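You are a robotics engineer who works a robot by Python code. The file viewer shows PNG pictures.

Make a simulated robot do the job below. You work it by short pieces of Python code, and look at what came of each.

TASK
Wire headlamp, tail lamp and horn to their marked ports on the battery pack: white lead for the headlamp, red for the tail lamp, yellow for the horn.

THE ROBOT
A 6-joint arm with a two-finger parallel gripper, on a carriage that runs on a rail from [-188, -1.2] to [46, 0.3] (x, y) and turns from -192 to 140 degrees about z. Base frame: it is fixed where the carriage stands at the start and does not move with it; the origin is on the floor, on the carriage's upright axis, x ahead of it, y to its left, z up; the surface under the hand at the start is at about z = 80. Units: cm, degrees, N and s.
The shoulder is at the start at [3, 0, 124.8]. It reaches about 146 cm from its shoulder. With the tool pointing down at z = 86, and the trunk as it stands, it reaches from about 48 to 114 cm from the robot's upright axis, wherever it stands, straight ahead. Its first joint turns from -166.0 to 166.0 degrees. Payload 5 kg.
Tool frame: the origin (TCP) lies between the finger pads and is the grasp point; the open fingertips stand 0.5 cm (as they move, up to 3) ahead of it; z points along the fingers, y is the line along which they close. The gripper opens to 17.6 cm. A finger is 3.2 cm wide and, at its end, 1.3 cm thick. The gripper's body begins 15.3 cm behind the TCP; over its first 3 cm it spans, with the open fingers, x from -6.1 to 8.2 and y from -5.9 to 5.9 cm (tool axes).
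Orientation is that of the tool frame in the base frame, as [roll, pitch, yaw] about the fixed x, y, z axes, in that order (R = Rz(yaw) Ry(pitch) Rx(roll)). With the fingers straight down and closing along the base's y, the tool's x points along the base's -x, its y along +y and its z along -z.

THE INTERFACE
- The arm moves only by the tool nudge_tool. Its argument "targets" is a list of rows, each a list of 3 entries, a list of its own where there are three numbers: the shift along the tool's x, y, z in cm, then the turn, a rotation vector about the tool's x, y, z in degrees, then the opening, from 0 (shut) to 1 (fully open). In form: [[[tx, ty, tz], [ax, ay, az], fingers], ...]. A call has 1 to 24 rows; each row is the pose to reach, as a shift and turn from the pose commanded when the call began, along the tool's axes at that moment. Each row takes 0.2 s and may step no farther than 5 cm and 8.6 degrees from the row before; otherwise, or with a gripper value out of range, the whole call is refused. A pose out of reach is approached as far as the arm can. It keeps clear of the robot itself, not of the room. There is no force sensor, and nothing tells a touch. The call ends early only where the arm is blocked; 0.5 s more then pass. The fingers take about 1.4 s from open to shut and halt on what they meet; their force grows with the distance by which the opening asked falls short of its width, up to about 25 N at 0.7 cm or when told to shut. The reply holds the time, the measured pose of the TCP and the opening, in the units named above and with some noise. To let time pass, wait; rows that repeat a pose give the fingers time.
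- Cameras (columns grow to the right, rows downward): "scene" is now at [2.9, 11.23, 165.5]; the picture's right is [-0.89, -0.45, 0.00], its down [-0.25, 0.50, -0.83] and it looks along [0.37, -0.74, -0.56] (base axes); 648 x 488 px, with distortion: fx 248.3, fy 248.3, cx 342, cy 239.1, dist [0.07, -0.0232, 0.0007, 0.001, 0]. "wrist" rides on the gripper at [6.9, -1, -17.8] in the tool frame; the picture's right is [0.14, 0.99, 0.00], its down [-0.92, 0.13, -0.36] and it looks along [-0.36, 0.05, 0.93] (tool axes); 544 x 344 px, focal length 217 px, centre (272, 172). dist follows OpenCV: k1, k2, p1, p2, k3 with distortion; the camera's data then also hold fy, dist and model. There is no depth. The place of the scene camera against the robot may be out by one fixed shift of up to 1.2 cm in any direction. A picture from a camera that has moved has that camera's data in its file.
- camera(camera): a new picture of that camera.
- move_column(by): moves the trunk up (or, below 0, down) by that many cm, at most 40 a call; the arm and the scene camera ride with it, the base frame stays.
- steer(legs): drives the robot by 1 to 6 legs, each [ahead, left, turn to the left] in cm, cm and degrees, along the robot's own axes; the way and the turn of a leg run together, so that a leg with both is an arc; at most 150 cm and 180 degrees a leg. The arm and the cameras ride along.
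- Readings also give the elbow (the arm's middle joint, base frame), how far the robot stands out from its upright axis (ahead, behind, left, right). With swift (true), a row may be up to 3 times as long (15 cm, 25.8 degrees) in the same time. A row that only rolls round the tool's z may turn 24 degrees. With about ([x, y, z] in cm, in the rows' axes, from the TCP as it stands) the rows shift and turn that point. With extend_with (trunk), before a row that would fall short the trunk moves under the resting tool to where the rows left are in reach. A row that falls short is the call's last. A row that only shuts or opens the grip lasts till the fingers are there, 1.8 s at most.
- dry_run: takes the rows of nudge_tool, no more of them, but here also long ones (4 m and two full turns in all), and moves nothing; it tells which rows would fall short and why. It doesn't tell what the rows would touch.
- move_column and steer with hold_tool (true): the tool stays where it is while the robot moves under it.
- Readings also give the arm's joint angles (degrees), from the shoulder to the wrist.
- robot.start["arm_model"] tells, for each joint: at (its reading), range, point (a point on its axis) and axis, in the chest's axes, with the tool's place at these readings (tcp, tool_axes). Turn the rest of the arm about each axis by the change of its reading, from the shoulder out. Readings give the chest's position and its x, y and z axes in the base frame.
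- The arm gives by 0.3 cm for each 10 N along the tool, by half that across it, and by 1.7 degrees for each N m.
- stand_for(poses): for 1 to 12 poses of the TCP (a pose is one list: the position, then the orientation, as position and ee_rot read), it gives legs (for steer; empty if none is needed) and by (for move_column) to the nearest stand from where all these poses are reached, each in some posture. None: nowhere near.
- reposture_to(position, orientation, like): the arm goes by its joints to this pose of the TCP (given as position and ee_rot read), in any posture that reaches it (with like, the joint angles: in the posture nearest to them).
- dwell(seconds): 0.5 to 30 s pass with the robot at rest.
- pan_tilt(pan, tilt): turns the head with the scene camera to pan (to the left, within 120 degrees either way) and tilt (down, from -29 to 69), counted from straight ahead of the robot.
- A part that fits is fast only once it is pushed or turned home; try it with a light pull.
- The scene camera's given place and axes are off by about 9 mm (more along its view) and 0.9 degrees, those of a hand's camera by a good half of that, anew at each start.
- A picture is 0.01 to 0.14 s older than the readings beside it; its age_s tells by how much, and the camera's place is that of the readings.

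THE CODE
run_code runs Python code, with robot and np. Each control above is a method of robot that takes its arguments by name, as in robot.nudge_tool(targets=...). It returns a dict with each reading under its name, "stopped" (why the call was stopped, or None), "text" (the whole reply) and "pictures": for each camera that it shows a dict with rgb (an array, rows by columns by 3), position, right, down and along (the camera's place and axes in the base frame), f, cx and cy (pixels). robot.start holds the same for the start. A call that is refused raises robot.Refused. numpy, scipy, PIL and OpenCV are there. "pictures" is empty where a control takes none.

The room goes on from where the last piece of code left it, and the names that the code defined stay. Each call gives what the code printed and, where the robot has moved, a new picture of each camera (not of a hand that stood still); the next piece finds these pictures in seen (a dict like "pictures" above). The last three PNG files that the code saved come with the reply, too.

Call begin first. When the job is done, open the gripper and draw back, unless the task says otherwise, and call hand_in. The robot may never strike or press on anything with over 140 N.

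Request:
begin()

```text
The code runs in /workdir/runs/start0.
t: 0.0
position: [2.76, -65.47, 117.82]
ee_rot: [180.0, 0.0, 180.0]
finger_gap: 17.62
joint angles: [90.2, 23.6, 0.0, 113.5, 0.0, 42.9, -90.2]
elbow: [2.88, -30.06, 182.43]
trunk travel left (down, up): [-21.5, 13.5]
robot x, y, heading: [0.08, -0.05, 0.0]
stands out: [69.0, 211.1, 34.3, 77.5]
chest position: [-0.1, 0.03, 124.7]
chest axes: [[1.0, 0.0, 0.0], [0.0, 1.0, 0.0], [0.0, 0.0, 1.0]]
head pan, tilt: [-63.3, 33.8]
at 0 s; pictures: scene, wrist
```

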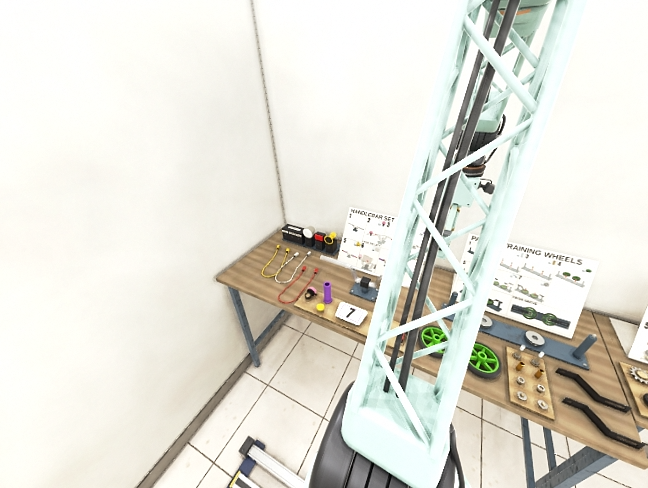

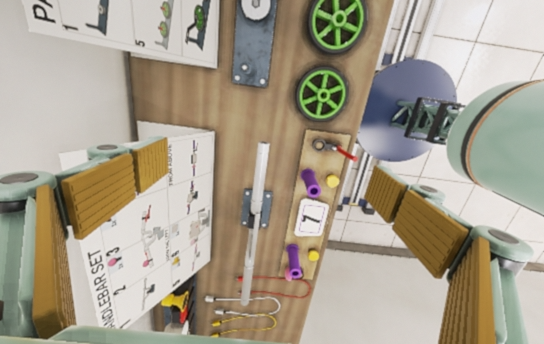

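```python
import pprint
s=robot.start
for k,v in s.items():
    if k=='pictures':
        for c,p in v.items():
            print(c,{kk:vv for kk,vv in p.items() if kk!='rgb'})
    else: print(k,':',v)
from PIL import Image
im=Image.fromarray(s['pictures']['scene']['rgb']).crop((230,190,400,340)).resize((1020,900),Image.LANCZOS); im.save('a.png')
print([m for m in dir(robot) if not m.startswith('_')])
```

```text
stopped : None
text : t: 0.0
position: [2.76, -65.47, 117.82]
ee_rot: [180.0, 0.0, 180.0]
finger_gap: 17.62
joint angles: [90.2, 23.6, 0.0, 113.5, 0.0, 42.9, -90.2]
elbow: [2.88, -30.06, 182.43]
trunk travel left (down, up): [-21.5, 13.5]
robot x, y, heading: [0.08, -0.05, 0.0]
stands out: [69.0, 211.1, 34.3, 77.5]
chest position: [-0.1, 0.03, 124.7]
chest axes: [[1.0, 0.0, 0.0], [0.0, 1.0, 0.0], [0.0, 0.0, 1.0]]
head pan, tilt: [-63.3, 33.8]
t : 0.0
position : [2.76, -65.47, 117.82]
ee_rot : [180.0, 0.0, 180.0]
finger_gap : 17.62
joint angles : [90.2, 23.6, 0.0, 113.5, 0.0, 42.9, -90.2]
elbow : [2.88, -30.06, 182.43]
trunk travel left (down, up) : [-21.5, 13.5]
robot x, y, heading : [0.08, -0.05, 0.0]
stands out : [69.0, 211.1, 34.3, 77.5]
chest position : [-0.1, 0.03, 124.7]
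chest axes : [[1.0, 0.0, 0.0], [0.0, 1.0, 0.0], [0.0, 0.0, 1.0]]
head pan, tilt : [-63.3, 33.8]
scene {'position': array([  2.9 ,  11.23, 165.5 ]), 'right': array([-0.8935, -0.4491,  0.    ]), 'down': array([-0.2498,  0.4971, -0.831 ]), 'along': array([ 0.3732, -0.7425, -0.5563]), 'f': 248.3, 'cx': 342.0, 'cy': 239.1, 'fy': 248.3, 'dist': array([ 0.07  , -0.0232,  0.0007,  0.001 ,  0.    ]), 'model': 'radial', 'age_s': 0.019}
wrist {'position': array([ -4.16, -66.38, 135.72]), 'right': array([-0.1383,  0.9904, -0.0021]), 'down': array([0.9233, 0.1298, 0.3616]), 'along': array([ 0.3584,  0.0481, -0.9323]), 'f': 217.4, 'cx': 272.0, 'cy': 172.0, 'age_s': 0.036}
arm_model : {'at': [90.25, 23.6, 0.0, 113.45, 0.0, 42.94, -90.25], 'range': [[-164.0, 164.0], [-84.0, 118.0], [0.0, 0.0], [2.0, 147.0], [-164.0, 164.0], [-115.0, 115.0], [-172.0, 172.0]], 'point': [[3.0, 0.0, -17.8], [3.0, 0.0, 0.0], [2.97, -7.8, 17.86], [2.87, -30.13, 57.72], [2.81, -43.68, 49.77], [2.72, -65.48, 26.36], [2.72, -65.48, 19.36]], 'axis': [[0.0, 0.0, -1.0], [1.0, -0.0043, 0.0], [0.0, 0.0, 0.0], [1.0, -0.0043, 0.0], [-0.0029, -0.6813, -0.732], [1.0, -0.0043, 0.0], [0.0, -0.0001, -1.0]], 'slides': [False, False, False, False, False, False, False], 'tcp': [2.72, -65.48, -6.94], 'tool_axes': [[-1.0, 0.0, 0.0], [0.0, 1.0, -0.0001], [0.0, -0.0001, -1.0]]}
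['Refused', 'start']
at 0 s; pictures: a.png
```

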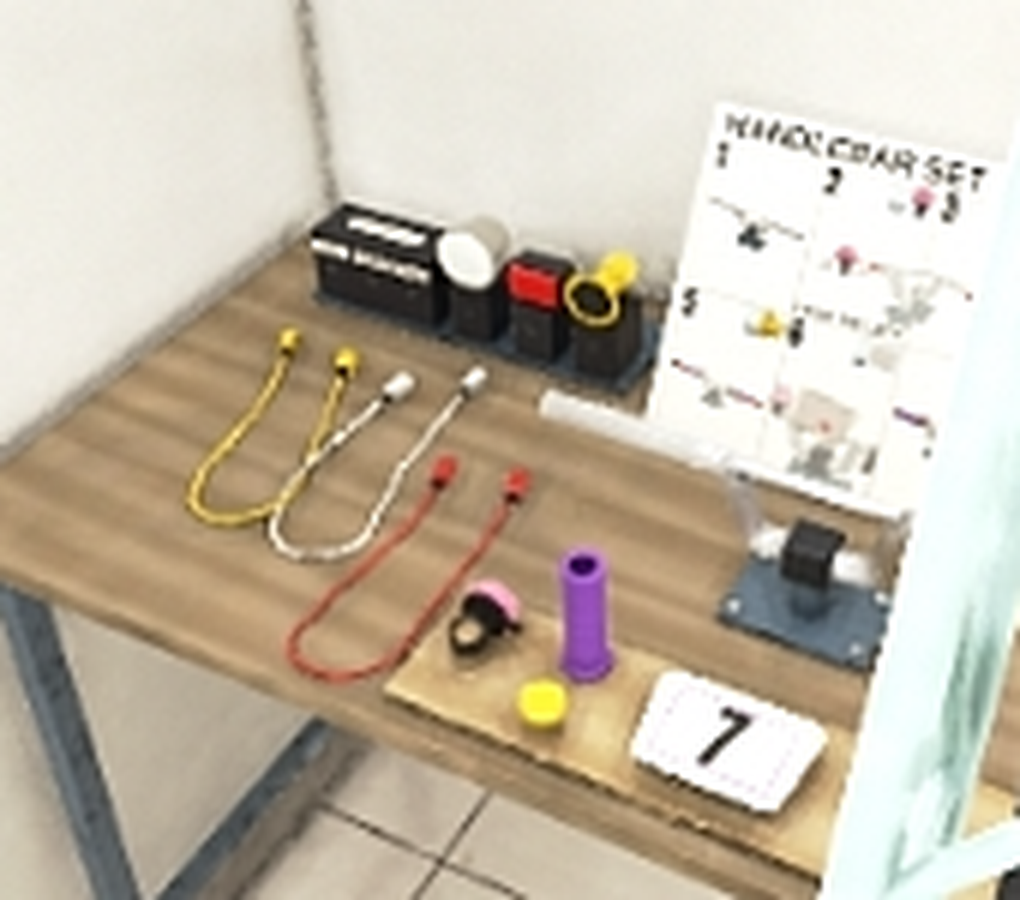

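```python
import cv2, numpy as np
from scipy.spatial.transform import Rotation as Rot
np.set_printoptions(precision=2,suppress=True)
def ray(p,u,v):
    if 'dist' in p and p['dist'] is not None:
        K=np.array([[p['f'],0,p['cx']],[0,p.get('fy',p['f']),p['cy']],[0,0,1]])
        x,y=cv2.undistortPoints(np.array([[[u,v]]],float),K,np.array(p['dist']))[0,0]
    else:
        x=(u-p['cx'])/p['f']; y=(v-p['cy'])/p['f']
    d=np.array(p['along'])+x*np.array(p['right'])+y*np.array(p['down'])
    return np.array(p['position']),d/np.linalg.norm(d)
def onz(p,u,v,z):
    o,d=ray(p,u,v); return o+d*(z-o[2])/d[2]
def ony(p,u,v,y):
    o,d=ray(p,u,v); return o+d*(y-o[1])/d[1]
def proj(p,X):
    X=np.array(X,float)-p['position']
    c=np.array([X@p['right'],X@p['down'],X@p['along']])
    if 'dist' in p:
        K=np.array([[p['f'],0,p['cx']],[0,p.get('fy',p['f']),p['cy']],[0,0,1]])
        return cv2.projectPoints(c.reshape(1,3),np.zeros(3),np.zeros(3),K,np.array(p['dist']))[0][0,0]
    return np.array([p['cx']+p['f']*c[0]/c[2],p['cy']+p['f']*c[1]/c[2]])
def tri(obs):
    A=np.zeros((3,3));b=np.zeros(3)
    for p,u,v in obs:
        o,d=ray(p,u,v);M=np.eye(3)-np.outer(d,d);A+=M;b+=M@o
    X=np.linalg.solve(A,b)
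    return X,[np.round(proj(p,X)-[u,v],1) for p,u,v in obs]
P=s['pictures']['scene']
def c2(u,v): return 230+u/6-0.5,190+v/6-0.5
for n,(u,v) in dict(y1=(290,342),y2=(346,362),w1=(400,385),w2=(473,378),r1=(444,470),r2=(517,483),batL=(315,300),batR=(440,325),plateR=(625,390),rloop=(330,678),yloop=(230,520),corner=(0,570),poster=(650,420),grip=(585,670),hb=(545,402)).items():
    print(n,onz(P,*c2(u,v),80))
W=s['pictures']['wrist']
for n,(u,v) in dict(w=(210,298),w2=(219,312),r=(240,279),r2=(238,290),y=(215,323),hb=(245,303),base=(130,150)).items(): print(n,onz(W,u,v,80))
```

```text
y1 [ 90.59 -78.87  80.  ]
y2 [ 83.65 -78.62  80.  ]
w1 [ 76.85 -77.91  80.  ]
w2 [ 71.28 -81.92  80.  ]
r1 [ 66.17 -69.48  80.  ]
r2 [ 59.53 -70.86  80.  ]
batL [ 93.06 -85.92  80.  ]
batR [ 79.1 -87.9  80. ]
plateR [ 57.44 -86.76  80.  ]
rloop [ 60.36 -46.01  80.  ]
yloop [ 78.57 -56.17  80.  ]
corner [ 91.01 -43.55  80.  ]
poster [ 53.24 -83.8   80.  ]
grip [ 43.78 -55.09  80.  ]
hb [ 63.24 -81.79  80.  ]
w [ 67.83 -78.66  80.  ]
w2 [ 74.5  -75.13  80.  ]
r [ 57.41 -68.88  80.  ]
r2 [ 62.58 -69.13  80.  ]
y [ 80.65 -76.32  80.  ]
hb [ 68.55 -66.12  80.  ]
base [  16.3  -101.62   80.  ]
at 0 s; pictures: none, as the robot has not moved
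```

```python
r=robot.steer(legs=[[40,0,0]]); print(r['text'])
r=robot.pan_tilt(pan=-65,tilt=42); print(r['text'])
```

```text
t: 3.0
position: [41.56, -65.31, 117.92]
ee_rot: [180.0, 0.0, 179.6]
finger_gap: 17.62
joint angles: [90.2, 23.6, 0.0, 113.5, 0.0, 42.9, -90.3]
elbow: [41.99, -29.87, 182.6]
trunk travel left (down, up): [-21.5, 13.5]
robot x, y, heading: [39.2, 0.19, -0.5]
stands out: [29.8, 250.5, 34.3, 77.5]
chest position: [39.38, 0.13, 124.84]
chest axes: [[1.0, -0.0067, -0.0001], [0.0067, 1.0, 0.0001], [0.0001, -0.0001, 1.0]]
head pan, tilt: [-63.3, 33.8]
t: 4.1
position: [41.58, -65.3, 117.93]
ee_rot: [180.0, 0.0, 179.6]
finger_gap: 17.62
joint angles: [90.2, 23.6, 0.0, 113.5, 0.0, 42.9, -90.2]
elbow: [41.99, -29.87, 182.6]
trunk travel left (down, up): [-21.5, 13.5]
robot x, y, heading: [39.22, 0.19, -0.5]
stands out: [29.8, 250.5, 32.5, 77.5]
chest position: [39.39, 0.14, 124.84]
chest axes: [[1.0, -0.0067, 0.0], [0.0067, 1.0, 0.0], [0.0, 0.0, 1.0]]
head pan, tilt: [-65.0, 42.1]
at 4 s; pictures: scene, wrist
```

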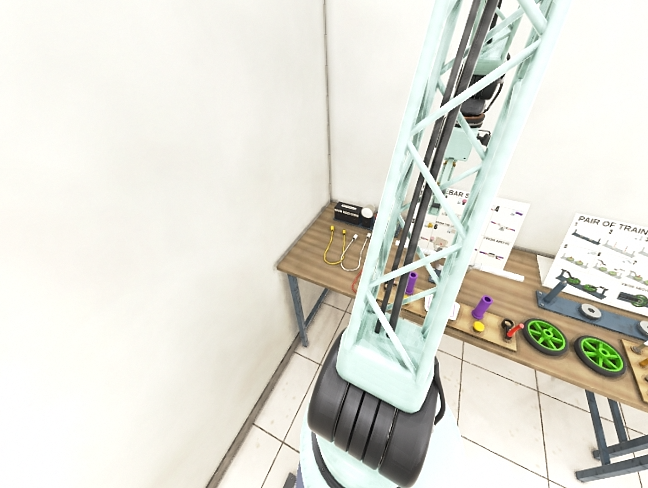

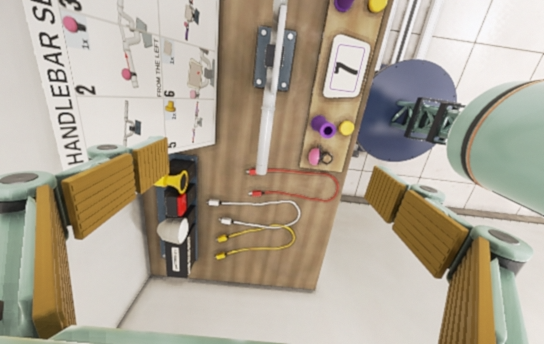

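```python
W=seen['wrist']
for n,(u,v) in dict(c1=(316,291),c2=(150,277),wallfloor=(400,217),w=(214,203),w2=(226,221),r=(250,171),r2=(256,194),y=(222,239),y2=(221,256),hb=(262,172)).items(): print(n,onz(W,u,v,80))
print(onz(W,400,215,0))
ST={'r':r,'g':1.0}
def RR(e): return Rot.from_euler('xyz',e,degrees=True)
def cur():
    r=ST['r']; return np.array(r['position']),RR(r['ee_rot'])
def ori(tilt=0,yaw=0,roll=0):
    # tool x=+Y, y=+X, z=-Z; tilt: fingers lean toward -Y; yaw about base z
    R0=Rot.from_matrix(np.array([[0,1,0],[1,0,0],[0,0,-1]]).T)
    return Rot.from_euler('z',yaw,degrees=True)*Rot.from_euler('y',roll,degrees=True)*Rot.from_euler('x',-tilt,degrees=True)*R0
def rows_for(wps,step=3.0,astep=6.0,p0=None,R0=None,g0=None):
    if p0 is None: p0,R0=cur()
    rows=[];pp,Rp=p0,R0
    g=ST['g'] if g0 is None else g0
    for w in wps:
        p=np.array(w[0],float) if w[0] is not None else pp
        R=w[1] if len(w)>1 and w[1] is not None else Rp
        if len(w)>2 and w[2] is not None: g=w[2]
        rv=(Rp.inv()*R).as_rotvec()
        n=max(1,int(np.ceil(max(np.linalg.norm(p-pp)/step,np.degrees(np.linalg.norm(rv))/astep)-1e-6)))
        for i in range(1,n+1):
            pi=pp+(p-pp)*i/n; Ri=Rp*Rot.from_rotvec(rv*i/n)
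            rows.append((pi,Ri,g))
        pp,Rp=p,R
    return rows
def rel(rows,p0,R0):
    return [[[float(x) for x in R0.inv().apply(p-p0)],[float(x) for x in (R0.inv()*R).as_rotvec(degrees=True)],float(g)] for p,R,g in rows]
def show(r):
    print('t',r['t'],'pos',r['position'],'rot',r['ee_rot'],'gap',r['finger_gap'],'j',r['joint angles'],'stopped',r['stopped'])
def go(wps,step=3.0,astep=6.0,quiet=False):
    p0,R0=ST.get('cmd') or cur()
    rows=rows_for(wps,step,astep,p0,R0)
    while rows:
        ch,rows=rows[:24],rows[24:]
        r=robot.nudge_tool(targets=rel(ch,p0,R0)); ST['r']=r; ST['g']=ch[-1][2]
        p0,R0=ch[-1][0],ch[-1][1]; ST['cmd']=(p0,R0)
        if r['stopped']:
            ST['cmd']=None; print('STOP',r['text']); break
    if not quiet: show(r); print(' err',np.array(r['position'])-p0,(RR(r['ee_rot'])*R0.inv()).as_rotvec(degrees=True))
    return r
def dry(wps):
    p0,R0=ST.get('cmd') or cur()
    rows=rows_for(wps,1000,1000,p0,R0)
    print(robot.dry_run(targets=rel(rows,p0,R0))['text'])
print(ori(20).as_matrix())
dry([((68,-60,118),ori(0))])
```

```text
c1 [ 98.54 -42.22  80.  ]
c2 [ 99.59 -99.31  80.  ]
wallfloor [ 65.59 -23.47  80.  ]
w [ 68.11 -78.78  80.  ]
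w2 [ 73.83 -74.98  80.  ]
r [ 56.79 -69.32  80.  ]
r2 [ 63.6  -66.96  80.  ]
y [ 80.63 -75.86  80.  ]
y2 [ 87.4  -75.86  80.  ]
hb [ 56.65 -66.02  80.  ]
[108.24  37.16   0.  ]
[[ 0.    1.    0.  ]
 [ 0.94  0.   -0.34]
 [-0.34  0.   -0.94]]
every row is in reach
at 4 s; pictures: scene, wrist
```

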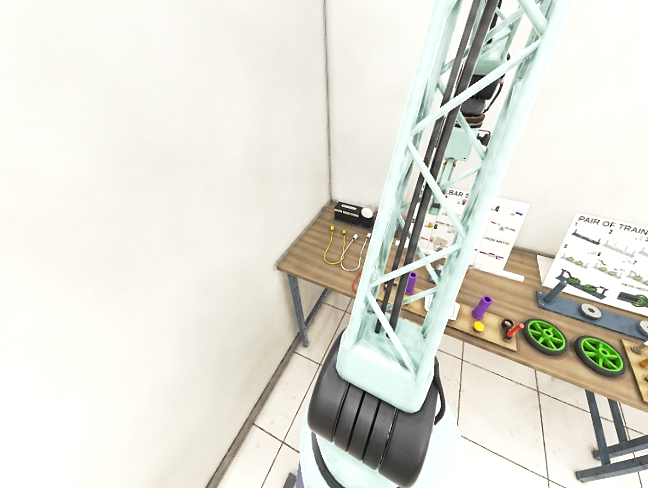

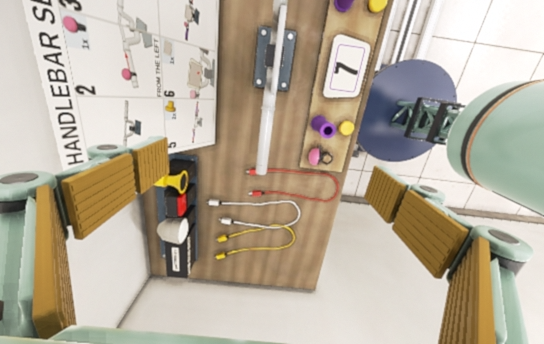

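```python
r=go([((72,-66,112),ori(0))])
def crop(p,box,sc=4,name='a.png',gamma=1.0):
    a=p['rgb'] if isinstance(p,dict) else p
    if gamma!=1: a=(255*(a/255.)**gamma).astype(np.uint8)
    im=Image.fromarray(a).crop(box); im=im.resize((int(im.width*sc),int(im.height*sc)),Image.BICUBIC); im.save(name); return im
def snap(c='wrist'): return robot.camera(camera=c)['pictures'][c]
PIC={}
PIC['a']=snap()
crop(PIC['a'],(0,0,544,344),2)
```

```text
t 7.8 pos [72.16, -65.85, 111.84] rot [-179.8, 0.2, 89.9] gap 17.62 j [65.2, 31.9, 0.0, 106.9, -0.4, 41.3, 24.6] stopped None
 err [ 0.16  0.15 -0.16] [-0.2  0.2 -0.1]
at 8 s; pictures: scene, wrist, a.png
```

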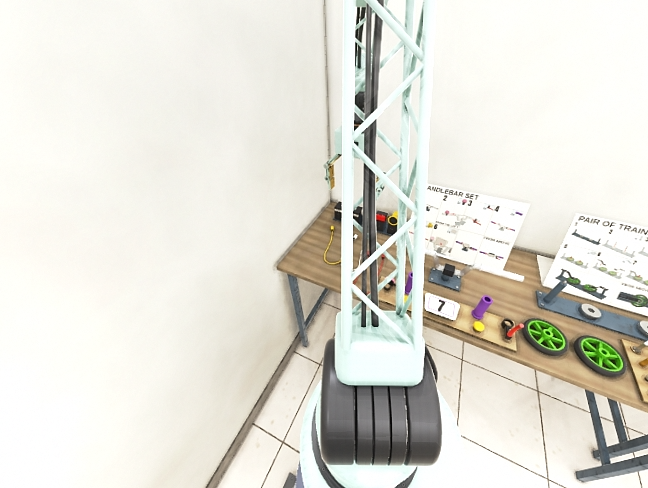

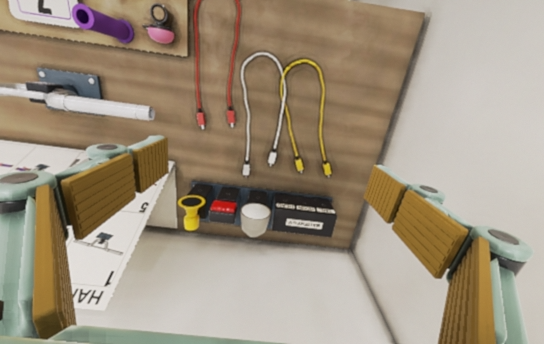

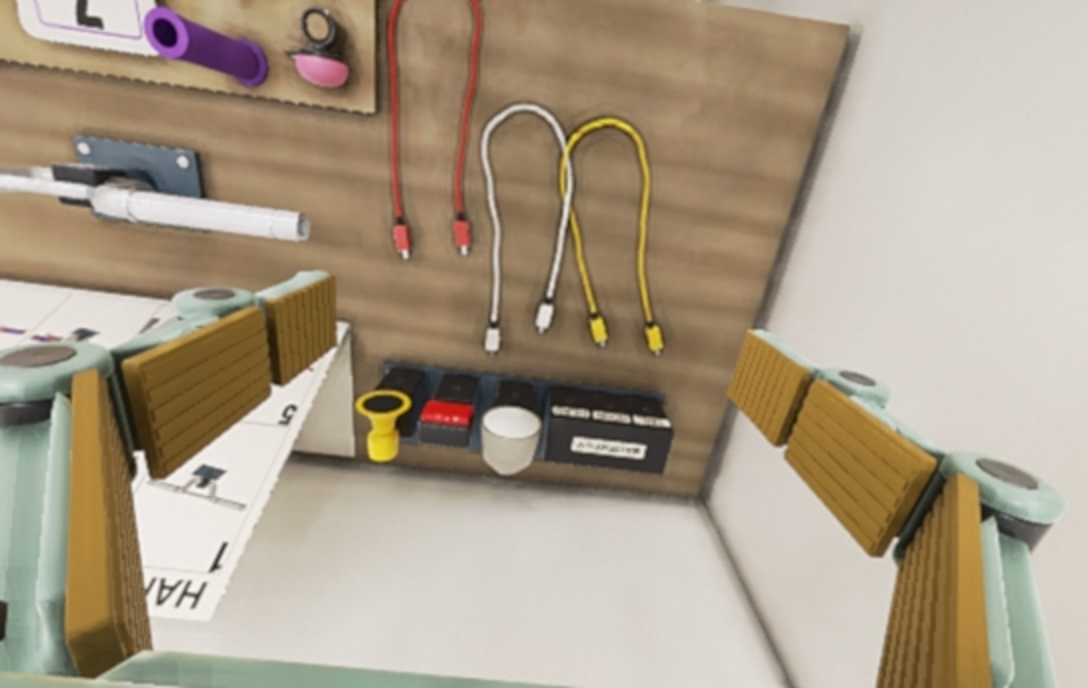

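```python
A=PIC['a']
print('hb',tri([(W,262,173),(A,152,113)]))
print('c1',tri([(W,316,291),(A,424,12)]))
print('w',tri([(W,214,203),(A,246,169)]))
print('y2',tri([(W,221,256),(A,327,169)]))
print('r2',tri([(W,256,194),(A,231,117)]))
print('poster corner',tri([(W,215,145),(A,174,161)]))
r=go([((76,-72,98),ori(30))])
PIC['b']=snap()
def cropr(p,box,sc=4,name='a.png',gamma=1.0):
    im=crop(p,box,sc,name,gamma).rotate(180); im.save(name)
cropr(PIC['b'],(120,80,420,280),4,gamma=0.7)
```

```text
hb (array([ 51.92, -65.81,  92.5 ]), [array([ 1. , -0.1]), array([0.2, 1.3])])
c1 (array([ 97.  , -42.46,  81.39]), [array([1. , 0.2]), array([-0.7,  2.2])])
w (array([ 67.48, -78.22,  80.79]), [array([ 1.3, -0.3]), array([0.1, 1.6])])
y2 (array([ 86.84, -75.5 ,  80.42]), [array([ 0.9, -0.3]), array([0.1, 1.2])])
r2 (array([ 63.04, -66.54,  80.87]), [array([ 1.4, -0.1]), array([0.2, 1.9])])
poster corner (array([ 50.37, -78.57,  80.83]), [array([ 1.4, -0.2]), array([0.2, 1.5])])
t 10.2 pos [75.99, -71.95, 98.01] rot [180.0, 30.0, 90.2] gap 17.62 j [58.4, 41.7, 0.0, 120.9, -119.9, 17.3, 148.6] stopped None
 err [-0.01  0.05  0.01] [ 0.  -0.   0.2]
at 10 s; pictures: scene, wrist, a.png
```

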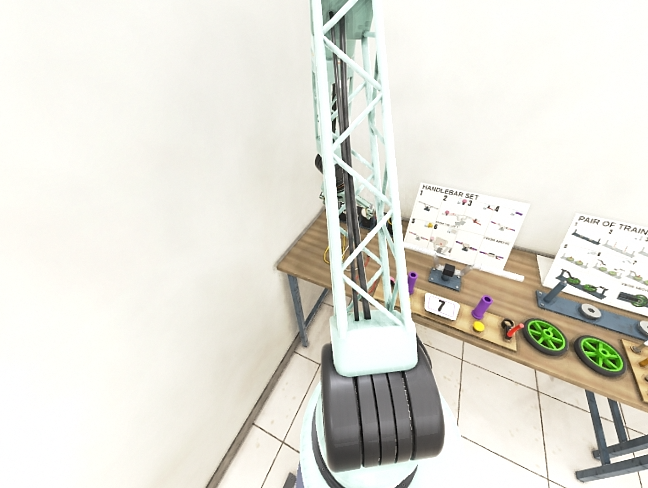

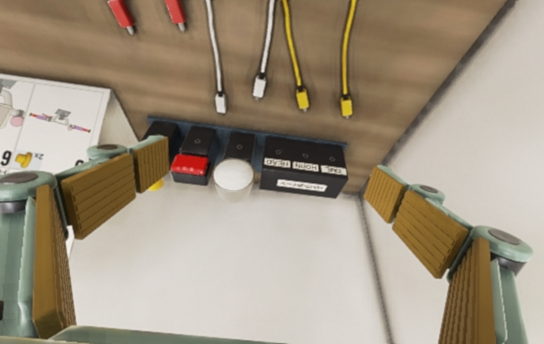

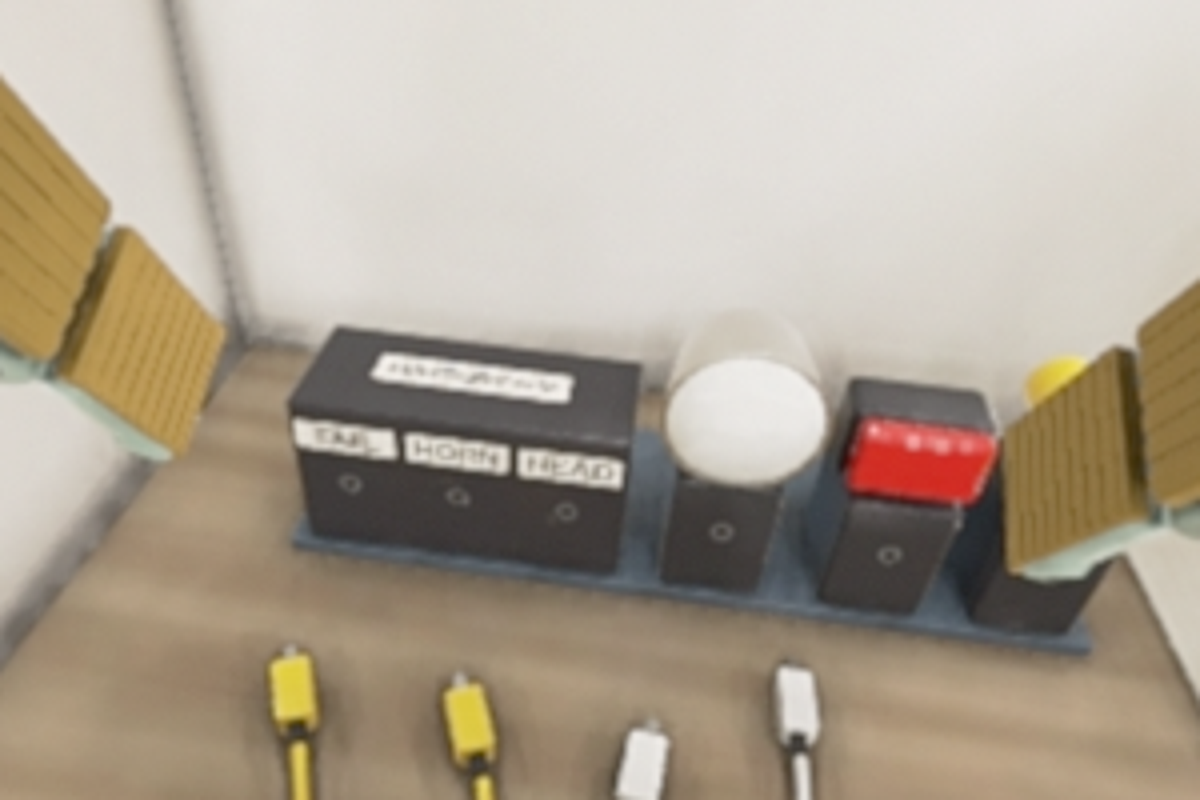

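```python
r=go([((76,-70,102),ori(10))])
r=robot.move_column(by=-18,hold_tool=True); ST['r']=r; ST['cmd']=None; print(r['text'])
FP={}
def grip(g):
    p0,R0=ST.get('cmd') or cur()
    r=robot.nudge_tool(targets=[[[0,0,0],[0,0,0],float(g)]]); ST['r']=r; ST['g']=g; show(r); return r
def snapf():
    r=robot.camera(camera='wrist'); p=dict(r['pictures']['wrist'])
    for k in ('position','right','down','along'): p[k]=np.array(p[k],float)
    p['tcp']=np.array(r.get('position',ST['r']['position'])); p['R']=RR(r.get('ee_rot',ST['r']['ee_rot'])); p['gap']=r.get('finger_gap'); p['cmd']=ST.get('cmd')
    return p
ims=[]
for g in (0.5,0.25,0.1,0.0):
    grip(g); FP[g]=snapf(); ims.append(FP[g]['rgb'])
Image.fromarray(np.vstack([np.hstack(ims[:2]),np.hstack(ims[2:])])).save('a.png')
print(robot.camera(camera='wrist')['text'])
```

```text
t 12.2 pos [76.11, -70.0, 101.88] rot [-179.7, 10.0, 89.8] gap 17.62 j [61.8, 39.0, 0.0, 109.6, -12.8, 23.1, 39.3] stopped None
 err [ 0.11  0.   -0.12] [ 0.    0.3  -0.25]
t: 15.5
position: [76.09, -69.93, 101.94]
ee_rot: [-179.8, 10.0, 89.8]
finger_gap: 17.62
joint angles: [61.8, 27.8, 0.0, 103.3, -7.5, 40.3, 33.3]
elbow: [58.45, -30.15, 162.13]
trunk travel left (down, up): [-3.5, 31.5]
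robot x, y, heading: [39.22, 0.19, -0.5]
stands out: [49.2, 250.5, 32.5, 73.1]
chest position: [39.28, 0.25, 106.89]
chest axes: [[1.0, -0.0067, 0.0], [0.0067, 1.0, -0.0001], [0.0, 0.0001, 1.0]]
head pan, tilt: [-65.0, 42.1]
t 16.6 pos [76.03, -69.99, 101.76] rot [-179.8, 10.0, 89.8] gap 8.81 j [61.8, 27.8, 0.0, 103.3, -7.5, 40.3, 33.3] stopped None
t 17.4 pos [76.03, -69.99, 101.78] rot [-179.8, 10.0, 89.8] gap 4.39 j [61.8, 27.8, 0.0, 103.3, -7.5, 40.3, 33.3] stopped None
t 18.2 pos [76.03, -69.99, 101.79] rot [-179.8, 10.0, 89.8] gap 1.79 j [61.8, 27.8, 0.0, 103.3, -7.5, 40.3, 33.3] stopped None
t 19.0 pos [76.03, -70.0, 101.79] rot [-179.8, 10.0, 89.8] gap 0.0 j [61.8, 27.8, 0.0, 103.3, -7.5, 40.3, 33.3] stopped None
taken
at 19 s; pictures: scene, wrist, a.png
```

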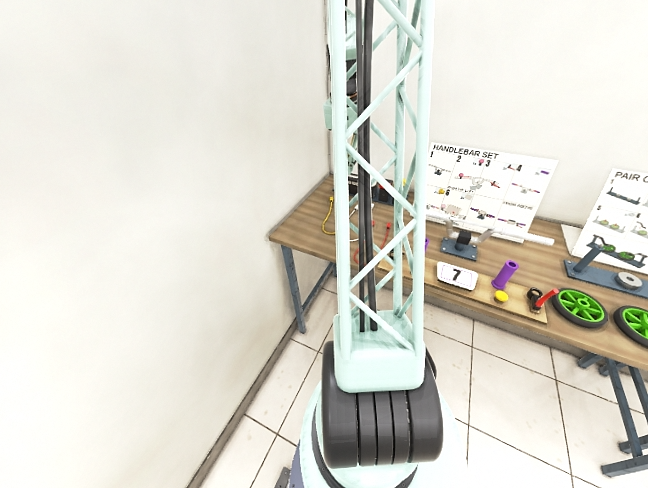

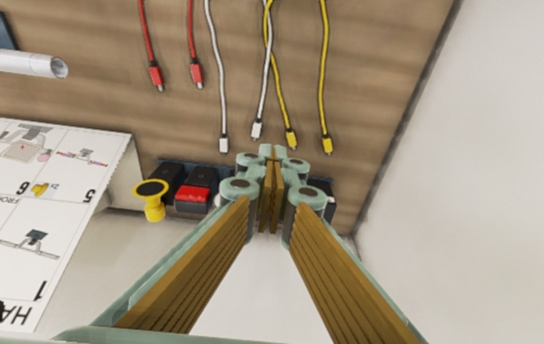

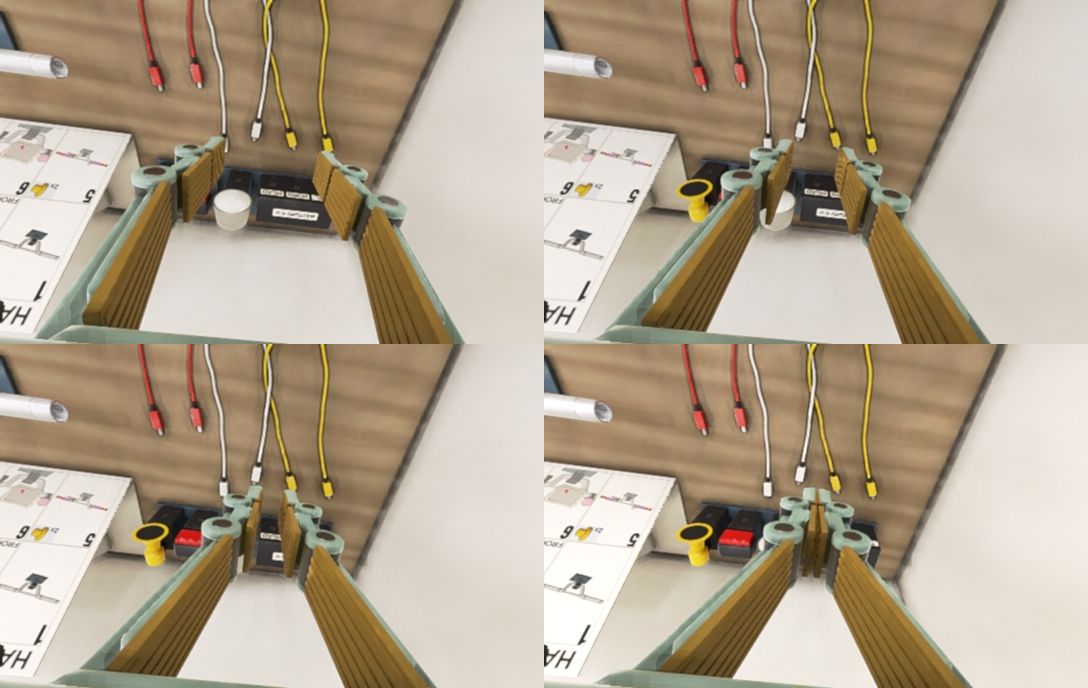

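```python
def grid(p,box,sc=8,name='a.png',gamma=1.0,marks=(),tick=10):
    from PIL import ImageDraw
    im=crop(p,box,sc,name,gamma); d=ImageDraw.Draw(im)
    for u in range((box[0]//tick+1)*tick,box[2],tick):
        x=(u+0.5-box[0])*sc; d.line([(x,0),(x,8)],fill=(0,255,255)); d.text((x+2,8),str(u),fill=(0,255,255))
    for v in range((box[1]//tick+1)*tick,box[3],tick):
        y=(v+0.5-box[1])*sc; d.line([(0,y),(8,y)],fill=(0,255,255)); d.text((10,y-5),str(v),fill=(0,255,255))
    for m in marks:
        x=(m[0]+0.5-box[0])*sc;y=(m[1]+0.5-box[1])*sc
        col=m[2] if len(m)>2 else (255,0,255)
        d.line([(x-4,y),(x+4,y)],fill=col);d.line([(x,y-4),(x,y+4)],fill=col)
    im.save(name); return im
grid(FP[0.25],(200,125,360,245),7,'a.png')
grid(FP[0.1],(210,125,350,245),8,'b.png')
grid(FP[0.0],(210,125,350,245),8,'c.png')
p=FP[0.1]; Rc=np.array([p['right'],p['down'],p['along']]).T
print(p['R'].inv().apply(p['position']-p['tcp']), (p['R'].inv().as_matrix()@Rc).T.round(4).tolist(), p['f'])
```

```text
[  7.    -0.87 -17.95] [[0.141, 0.99, -0.0009], [-0.9225, 0.1311, -0.363], [-0.3594, 0.052, 0.9318]] 217.4
at 19 s; pictures: a.png, b.png, c.png
```

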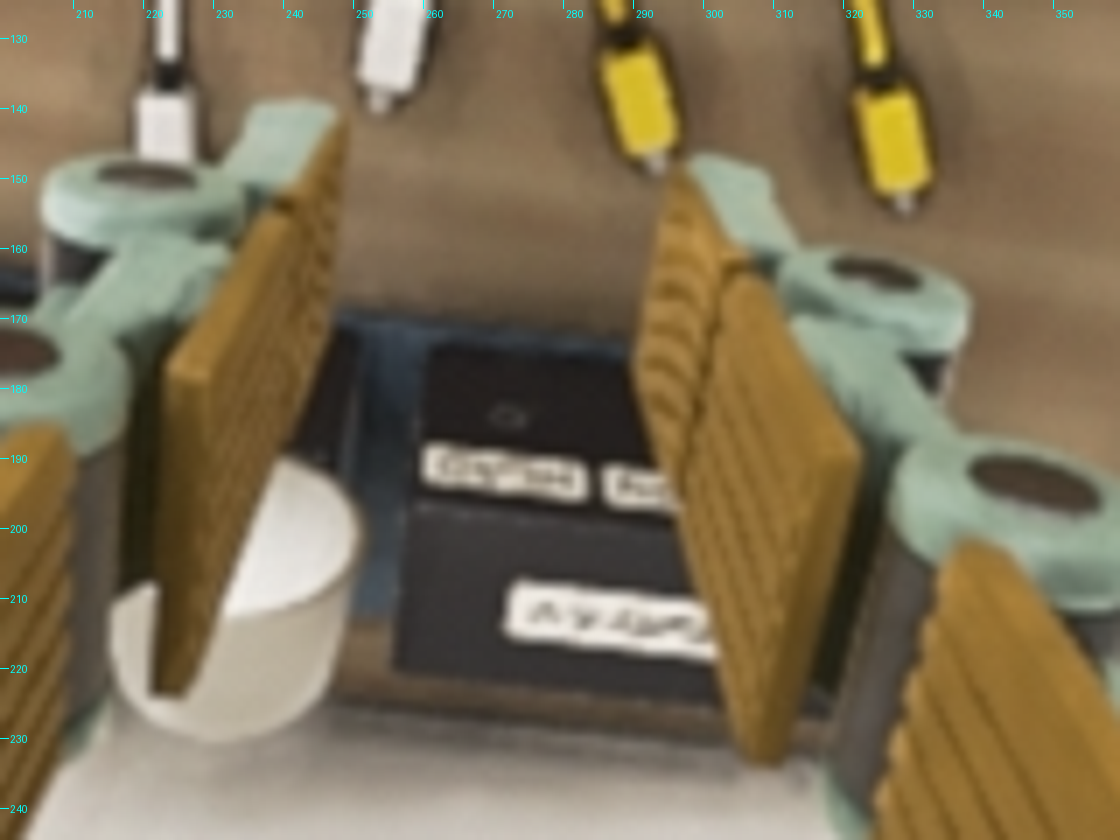

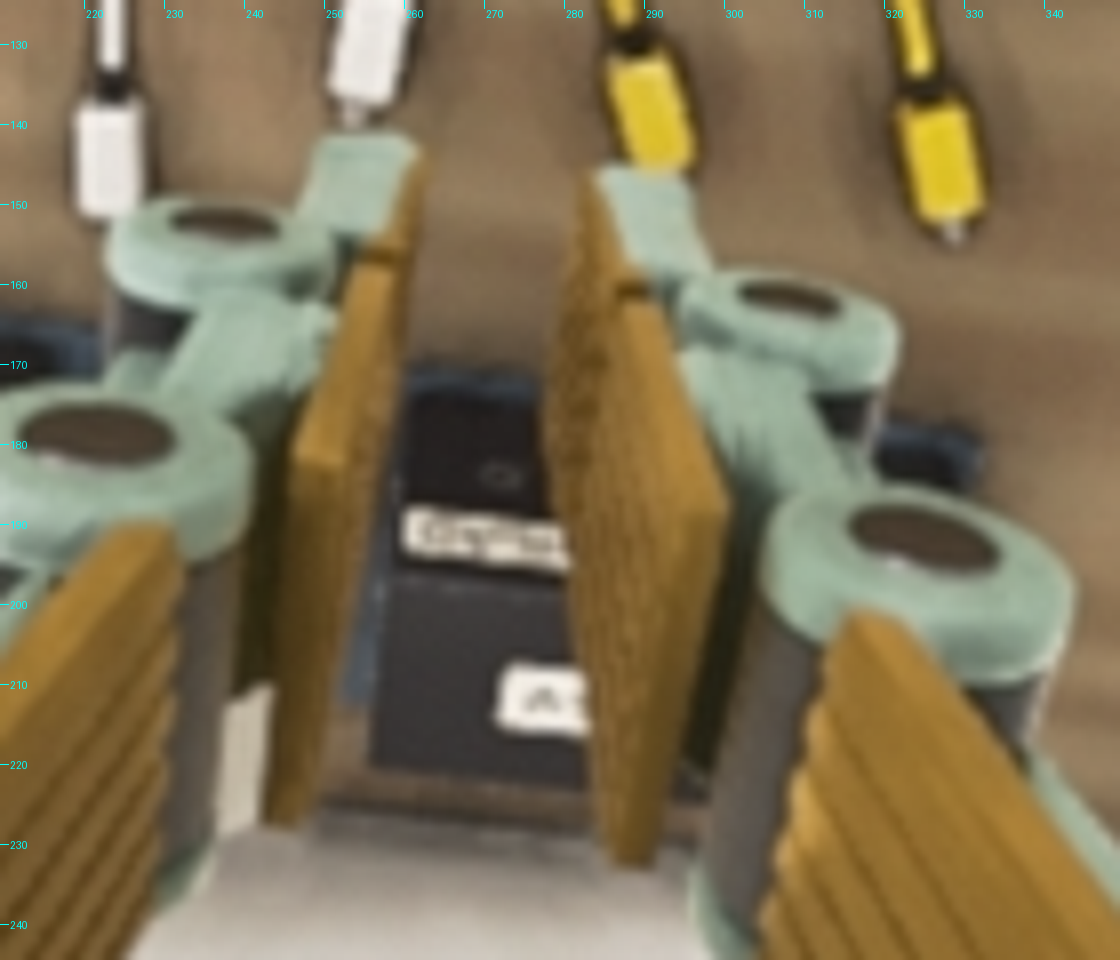

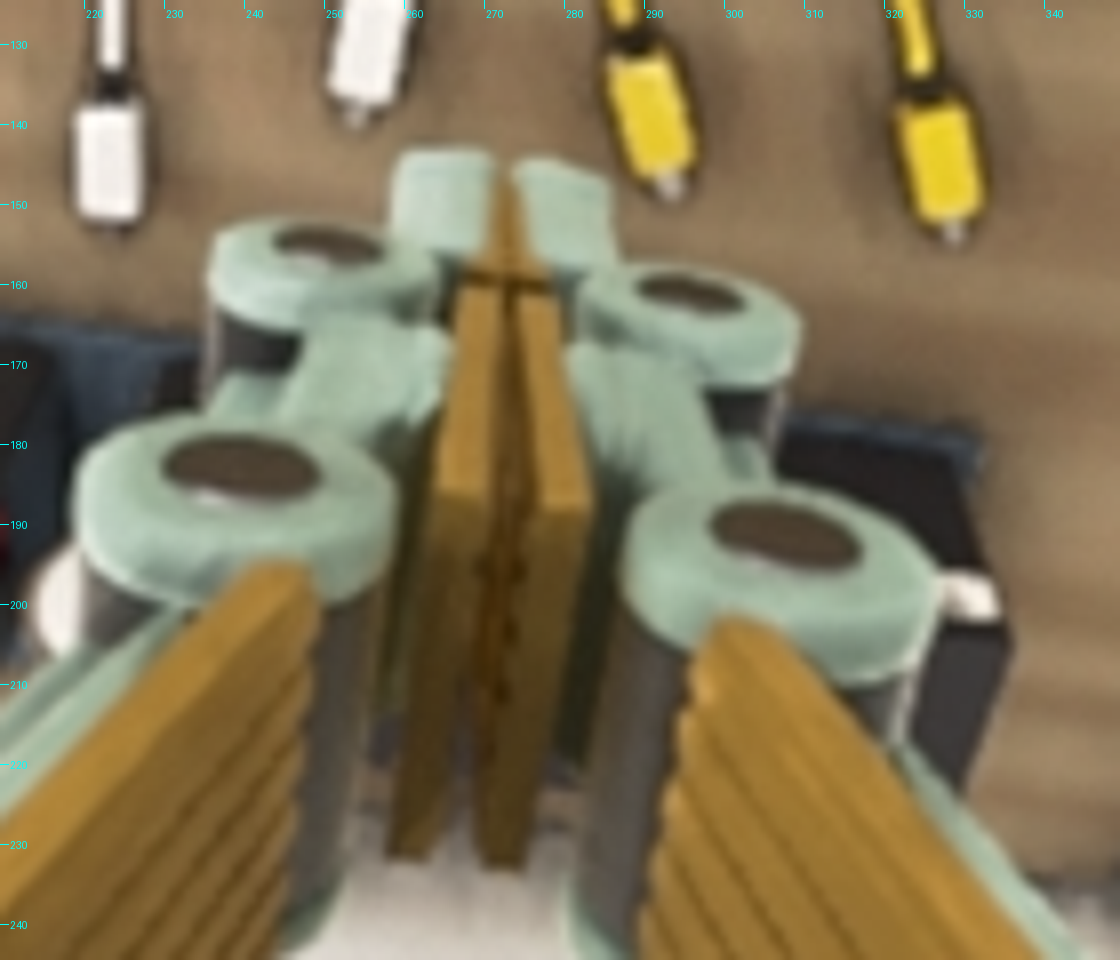

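```python
def snapn(n=3):
    ps=[snapf() for i in range(n)]
    p=dict(ps[-1]); p['rgbf']=np.mean([q['rgb'].astype(float) for q in ps],0); p['rgb']=p['rgbf'].round().astype(np.uint8)
    for k in ('position','right','down','along'): p[k]=np.mean([q[k] for q in ps],0)
    p['j']=ST['r']['joint angles']
    return p
ST['cmd']=None
grip(0.8)
CAL=[]
poses=[((76,-72,100),ori(10)),((76,-76,92),ori(20)),((69,-76,92),ori(20)),((84,-76,92),ori(20)),((80,-76,90),ori(35)),((70,-76,90),ori(35)),((74,-74,94),ori(25,-30)),((78,-74,94),ori(15,30))]
for w in poses:
    r=go([w],step=2.5,astep=5); 
    r=robot.dwell(seconds=0.5); ST['r']=r
    CAL.append(snapn())
def sheet(ps,name='a.png',nc=2):
    ims=[p['rgb'] for p in ps]
    while len(ims)%nc: ims.append(np.zeros_like(ims[0]))
    Image.fromarray(np.vstack([np.hstack(ims[i:i+nc]) for i in range(0,len(ims),nc)])).save(name)
sheet(CAL[:4],'a.png');sheet(CAL[4:],'b.png')
```

```text
t 20.6 pos [76.03, -69.99, 101.8] rot [-179.8, 10.0, 89.8] gap 14.07 j [61.8, 27.8, 0.0, 103.3, -7.5, 40.3, 33.3] stopped None
t 21.5 pos [75.93, -72.02, 100.02] rot [179.7, 9.7, 90.3] gap 14.07 j [62.9, 30.1, 0.0, 101.7, -6.4, 39.5, 31.0] stopped None
 err [-0.07 -0.02  0.02] [ 0.3  -0.29  0.35]
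t 23.2 pos [75.99, -75.9, 92.14] rot [179.7, 19.8, 90.3] gap 14.07 j [62.3, 34.6, 0.0, 107.4, -23.8, 21.8, 47.9] stopped None
 err [-0.01  0.1   0.14] [ 0.2  -0.28  0.4 ]
t 24.7 pos [69.1, -75.86, 91.9] rot [179.3, 20.0, 90.2] gap 14.07 j [67.5, 32.8, 0.0, 111.9, -22.5, 17.7, 42.2] stopped None
 err [ 0.1   0.14 -0.1 ] [ 0.   -0.66  0.44]
t 26.8 pos [84.1, -75.71, 92.28] rot [-179.9, 19.8, 90.3] gap 14.07 j [56.7, 37.0, 0.0, 101.9, -24.6, 26.4, 53.4] stopped None
 err [0.1  0.29 0.28] [0.2  0.09 0.27]
t 28.7 pos [80.14, -75.89, 90.22] rot [179.7, 34.9, 90.2] gap 14.07 j [56.3, 36.1, 0.0, 115.3, -95.3, 18.0, 123.8] stopped None
 err [0.14 0.11 0.22] [ 0.1  -0.25  0.37]
t 30.4 pos [70.25, -76.09, 90.07] rot [179.5, 34.7, 90.2] gap 14.07 j [63.9, 33.8, 0.0, 121.6, -118.7, 15.7, 141.0] stopped None
 err [ 0.25 -0.09  0.07] [ 0.3  -0.41  0.49]
t 32.8 pos [74.15, -74.0, 94.05] rot [179.8, 24.8, 60.0] gap 14.07 j [57.7, 34.0, 0.0, 107.2, -41.8, 33.4, 96.0] stopped None
 err [0.15 0.   0.05] [ 0.08 -0.26  0.08]
t 36.4 pos [78.13, -74.05, 94.1] rot [-179.9, 15.1, 120.2] gap 14.07 j [64.4, 33.3, 0.0, 105.4, 2.8, 26.4, -7.3] stopped None
 err [ 0.13 -0.05  0.1 ] [-0.13  0.03  0.17]
at 37 s; pictures: scene, wrist, a.png, b.png
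```

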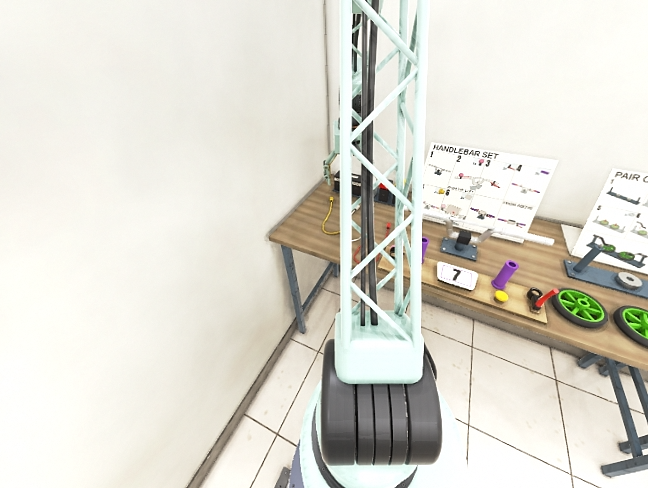

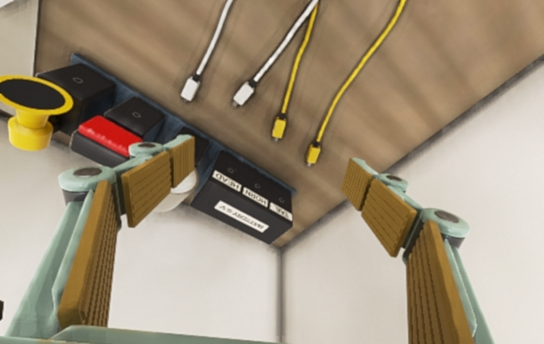

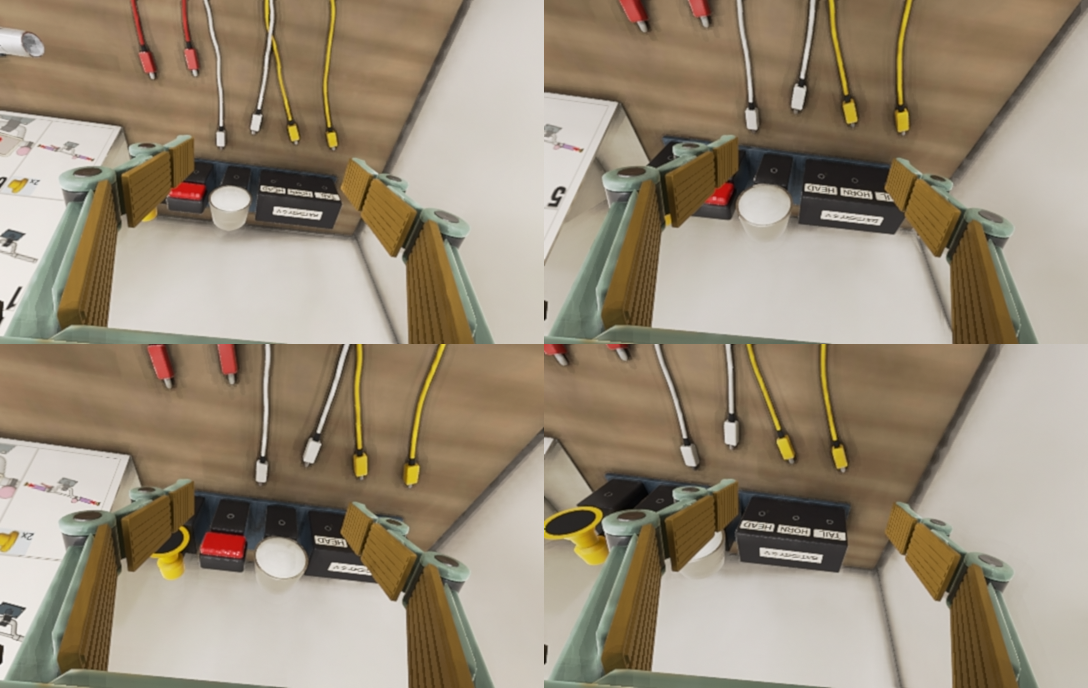

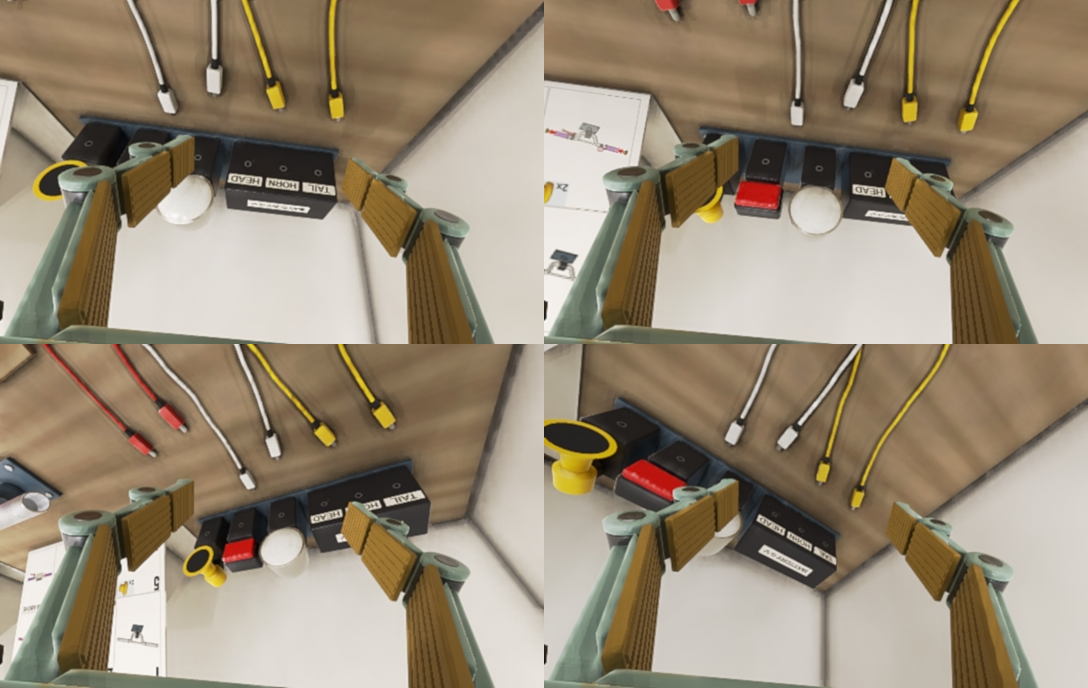

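```python
from scipy.optimize import least_squares
from scipy import ndimage as ndi
def projn(p,X):
    X=np.atleast_2d(X)-p['position']
    z=X@p['along']
    return np.stack([p['cx']+p['f']*(X@p['right'])/z,p['cy']+p['f']*(X@p['down'])/z],1)
def gray(p): return (p['rgbf'] if 'rgbf' in p else p['rgb'].astype(float)).mean(2)
th=np.linspace(0,2*np.pi,24,endpoint=False)
def ringfit(p,X,rad=0.38,search=4,guess=None):
    G=gray(p); c=projn(p,X)[0]
    def circ(r): return projn(p,X+r*np.stack([np.cos(th),0*th,np.sin(th)],1))-c
    a,b,d=circ(rad),circ(rad*1.9),circ(rad*0.2)
    if guess is not None: c=np.array(guess,float)
    best=None
    def sc(o):
        f=lambda q: ndi.map_coordinates(G,[(q[:,1]+c[1])[None]+o[:,1:2],(q[:,0]+c[0])[None]+o[:,0:1]],order=1)
        A_,B_,D_=f(a),f(b),f(d)
        return (A_-0.5*B_-0.5*D_).mean(1)-0.5*B_.std(1)
    g=np.arange(-search,search+.01,0.25); o=np.array(np.meshgrid(g,g)).reshape(2,-1).T
    S=sc(o); o0=o[S.argmax()]
    g=np.arange(-0.6,0.61,0.05); o=o0+np.array(np.meshgrid(g,g)).reshape(2,-1).T
    S=sc(o); w=np.maximum(S-0.9*S.max(),0)+1e-9
    return c+(o*w[:,None]).sum(0)/w.sum(),S.max()
rough={'HEAD':[(3,215,156),(4,248,163),(6,324,160),(7,230,171)],'HORN':[(3,251,173),(4,283,169),(6,358,151),(7,257,186)],'TAIL':[(3,286,177),(4,318,172),(6,394,141),(7,281,200)],
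'head':[(1,230,170),(2,282,178),(5,275,166),(6,281,171)],'tail':[(2,230,172),(5,221,161),(6,243,180),(7,137,115)],'horn':[(3,57,150),(4,88,141),(7,78,80)]}
rough['HEAD'][0]=(3,215,169)
PT={}
for k,v in rough.items():
    PT[k],e=tri([(CAL[i],u,w) for i,u,w in v]); print(k,PT[k],e)
```

```text
HEAD [ 77.31 -83.07  84.58] [array([3.3, 0.1]), array([-1.1,  1.1]), array([-2.1,  0.8]), array([ 0.7, -0.9])]
HORN [ 81.96 -82.94  84.66] [array([1.6, 0.3]), array([-0.4, -0.2]), array([-1.8,  1. ]), array([ 0.7, -0.1])]
TAIL [ 86.69 -83.2   84.23] [array([0.6, 0. ]), array([-0.3, -0.1]), array([-0.2,  0.7]), array([ 0.3, -0.4])]
head [ 71.04 -83.42  84.05] [array([ 0.3, -0.8]), array([-0.9,  0. ]), array([-0.2,  1.6]), array([ 0.4, -0.8])]
tail [ 63.84 -84.    83.57] [array([-0.1,  0.2]), array([ 0.2, -0.9]), array([-0.8,  0.6]), array([1. , 0.9])]
horn [ 57.47 -82.85  84.89] [array([ 5.4, -1. ]), array([-3.3,  2.6]), array([-0.9, -1.9])]
at 37 s; pictures: none, as the robot has not moved
```

```python
for k in PT: PT[k][1]=-83.3; PT[k][2]=84.2
PT['horn'][0]=56.9
OBS=[]
tiles=[]
from PIL import ImageDraw
for i,p in enumerate(CAL):
    row=[]
    for k,X in PT.items():
        c=projn(p,X)[0]
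        uv,S=ringfit(p,X,search=4)
        ok=S>7 and 10<uv[0]<534
        if ok: OBS.append((i,k,uv))
        b=(int(round(c[0]))-10,int(round(c[1]))-10,int(round(c[0]))+10,int(round(c[1]))+10)
        im=crop(p,b,7,'t.png',0.6); d=ImageDraw.Draw(im); x,y=(uv+0.5-b[:2])*7
        d.ellipse([x-2,y-2,x+2,y+2],fill=(255,0,0) if ok else (0,0,255)); d.text((2,2),f'{i} {k} {S:.1f}',fill=(0,255,0))
        row.append(np.array(im))
    tiles.append(np.hstack(row))
import os; os.remove('t.png')
Image.fromarray(np.vstack(tiles)).save('a.png')
```

```text
at 37 s; pictures: a.png
```

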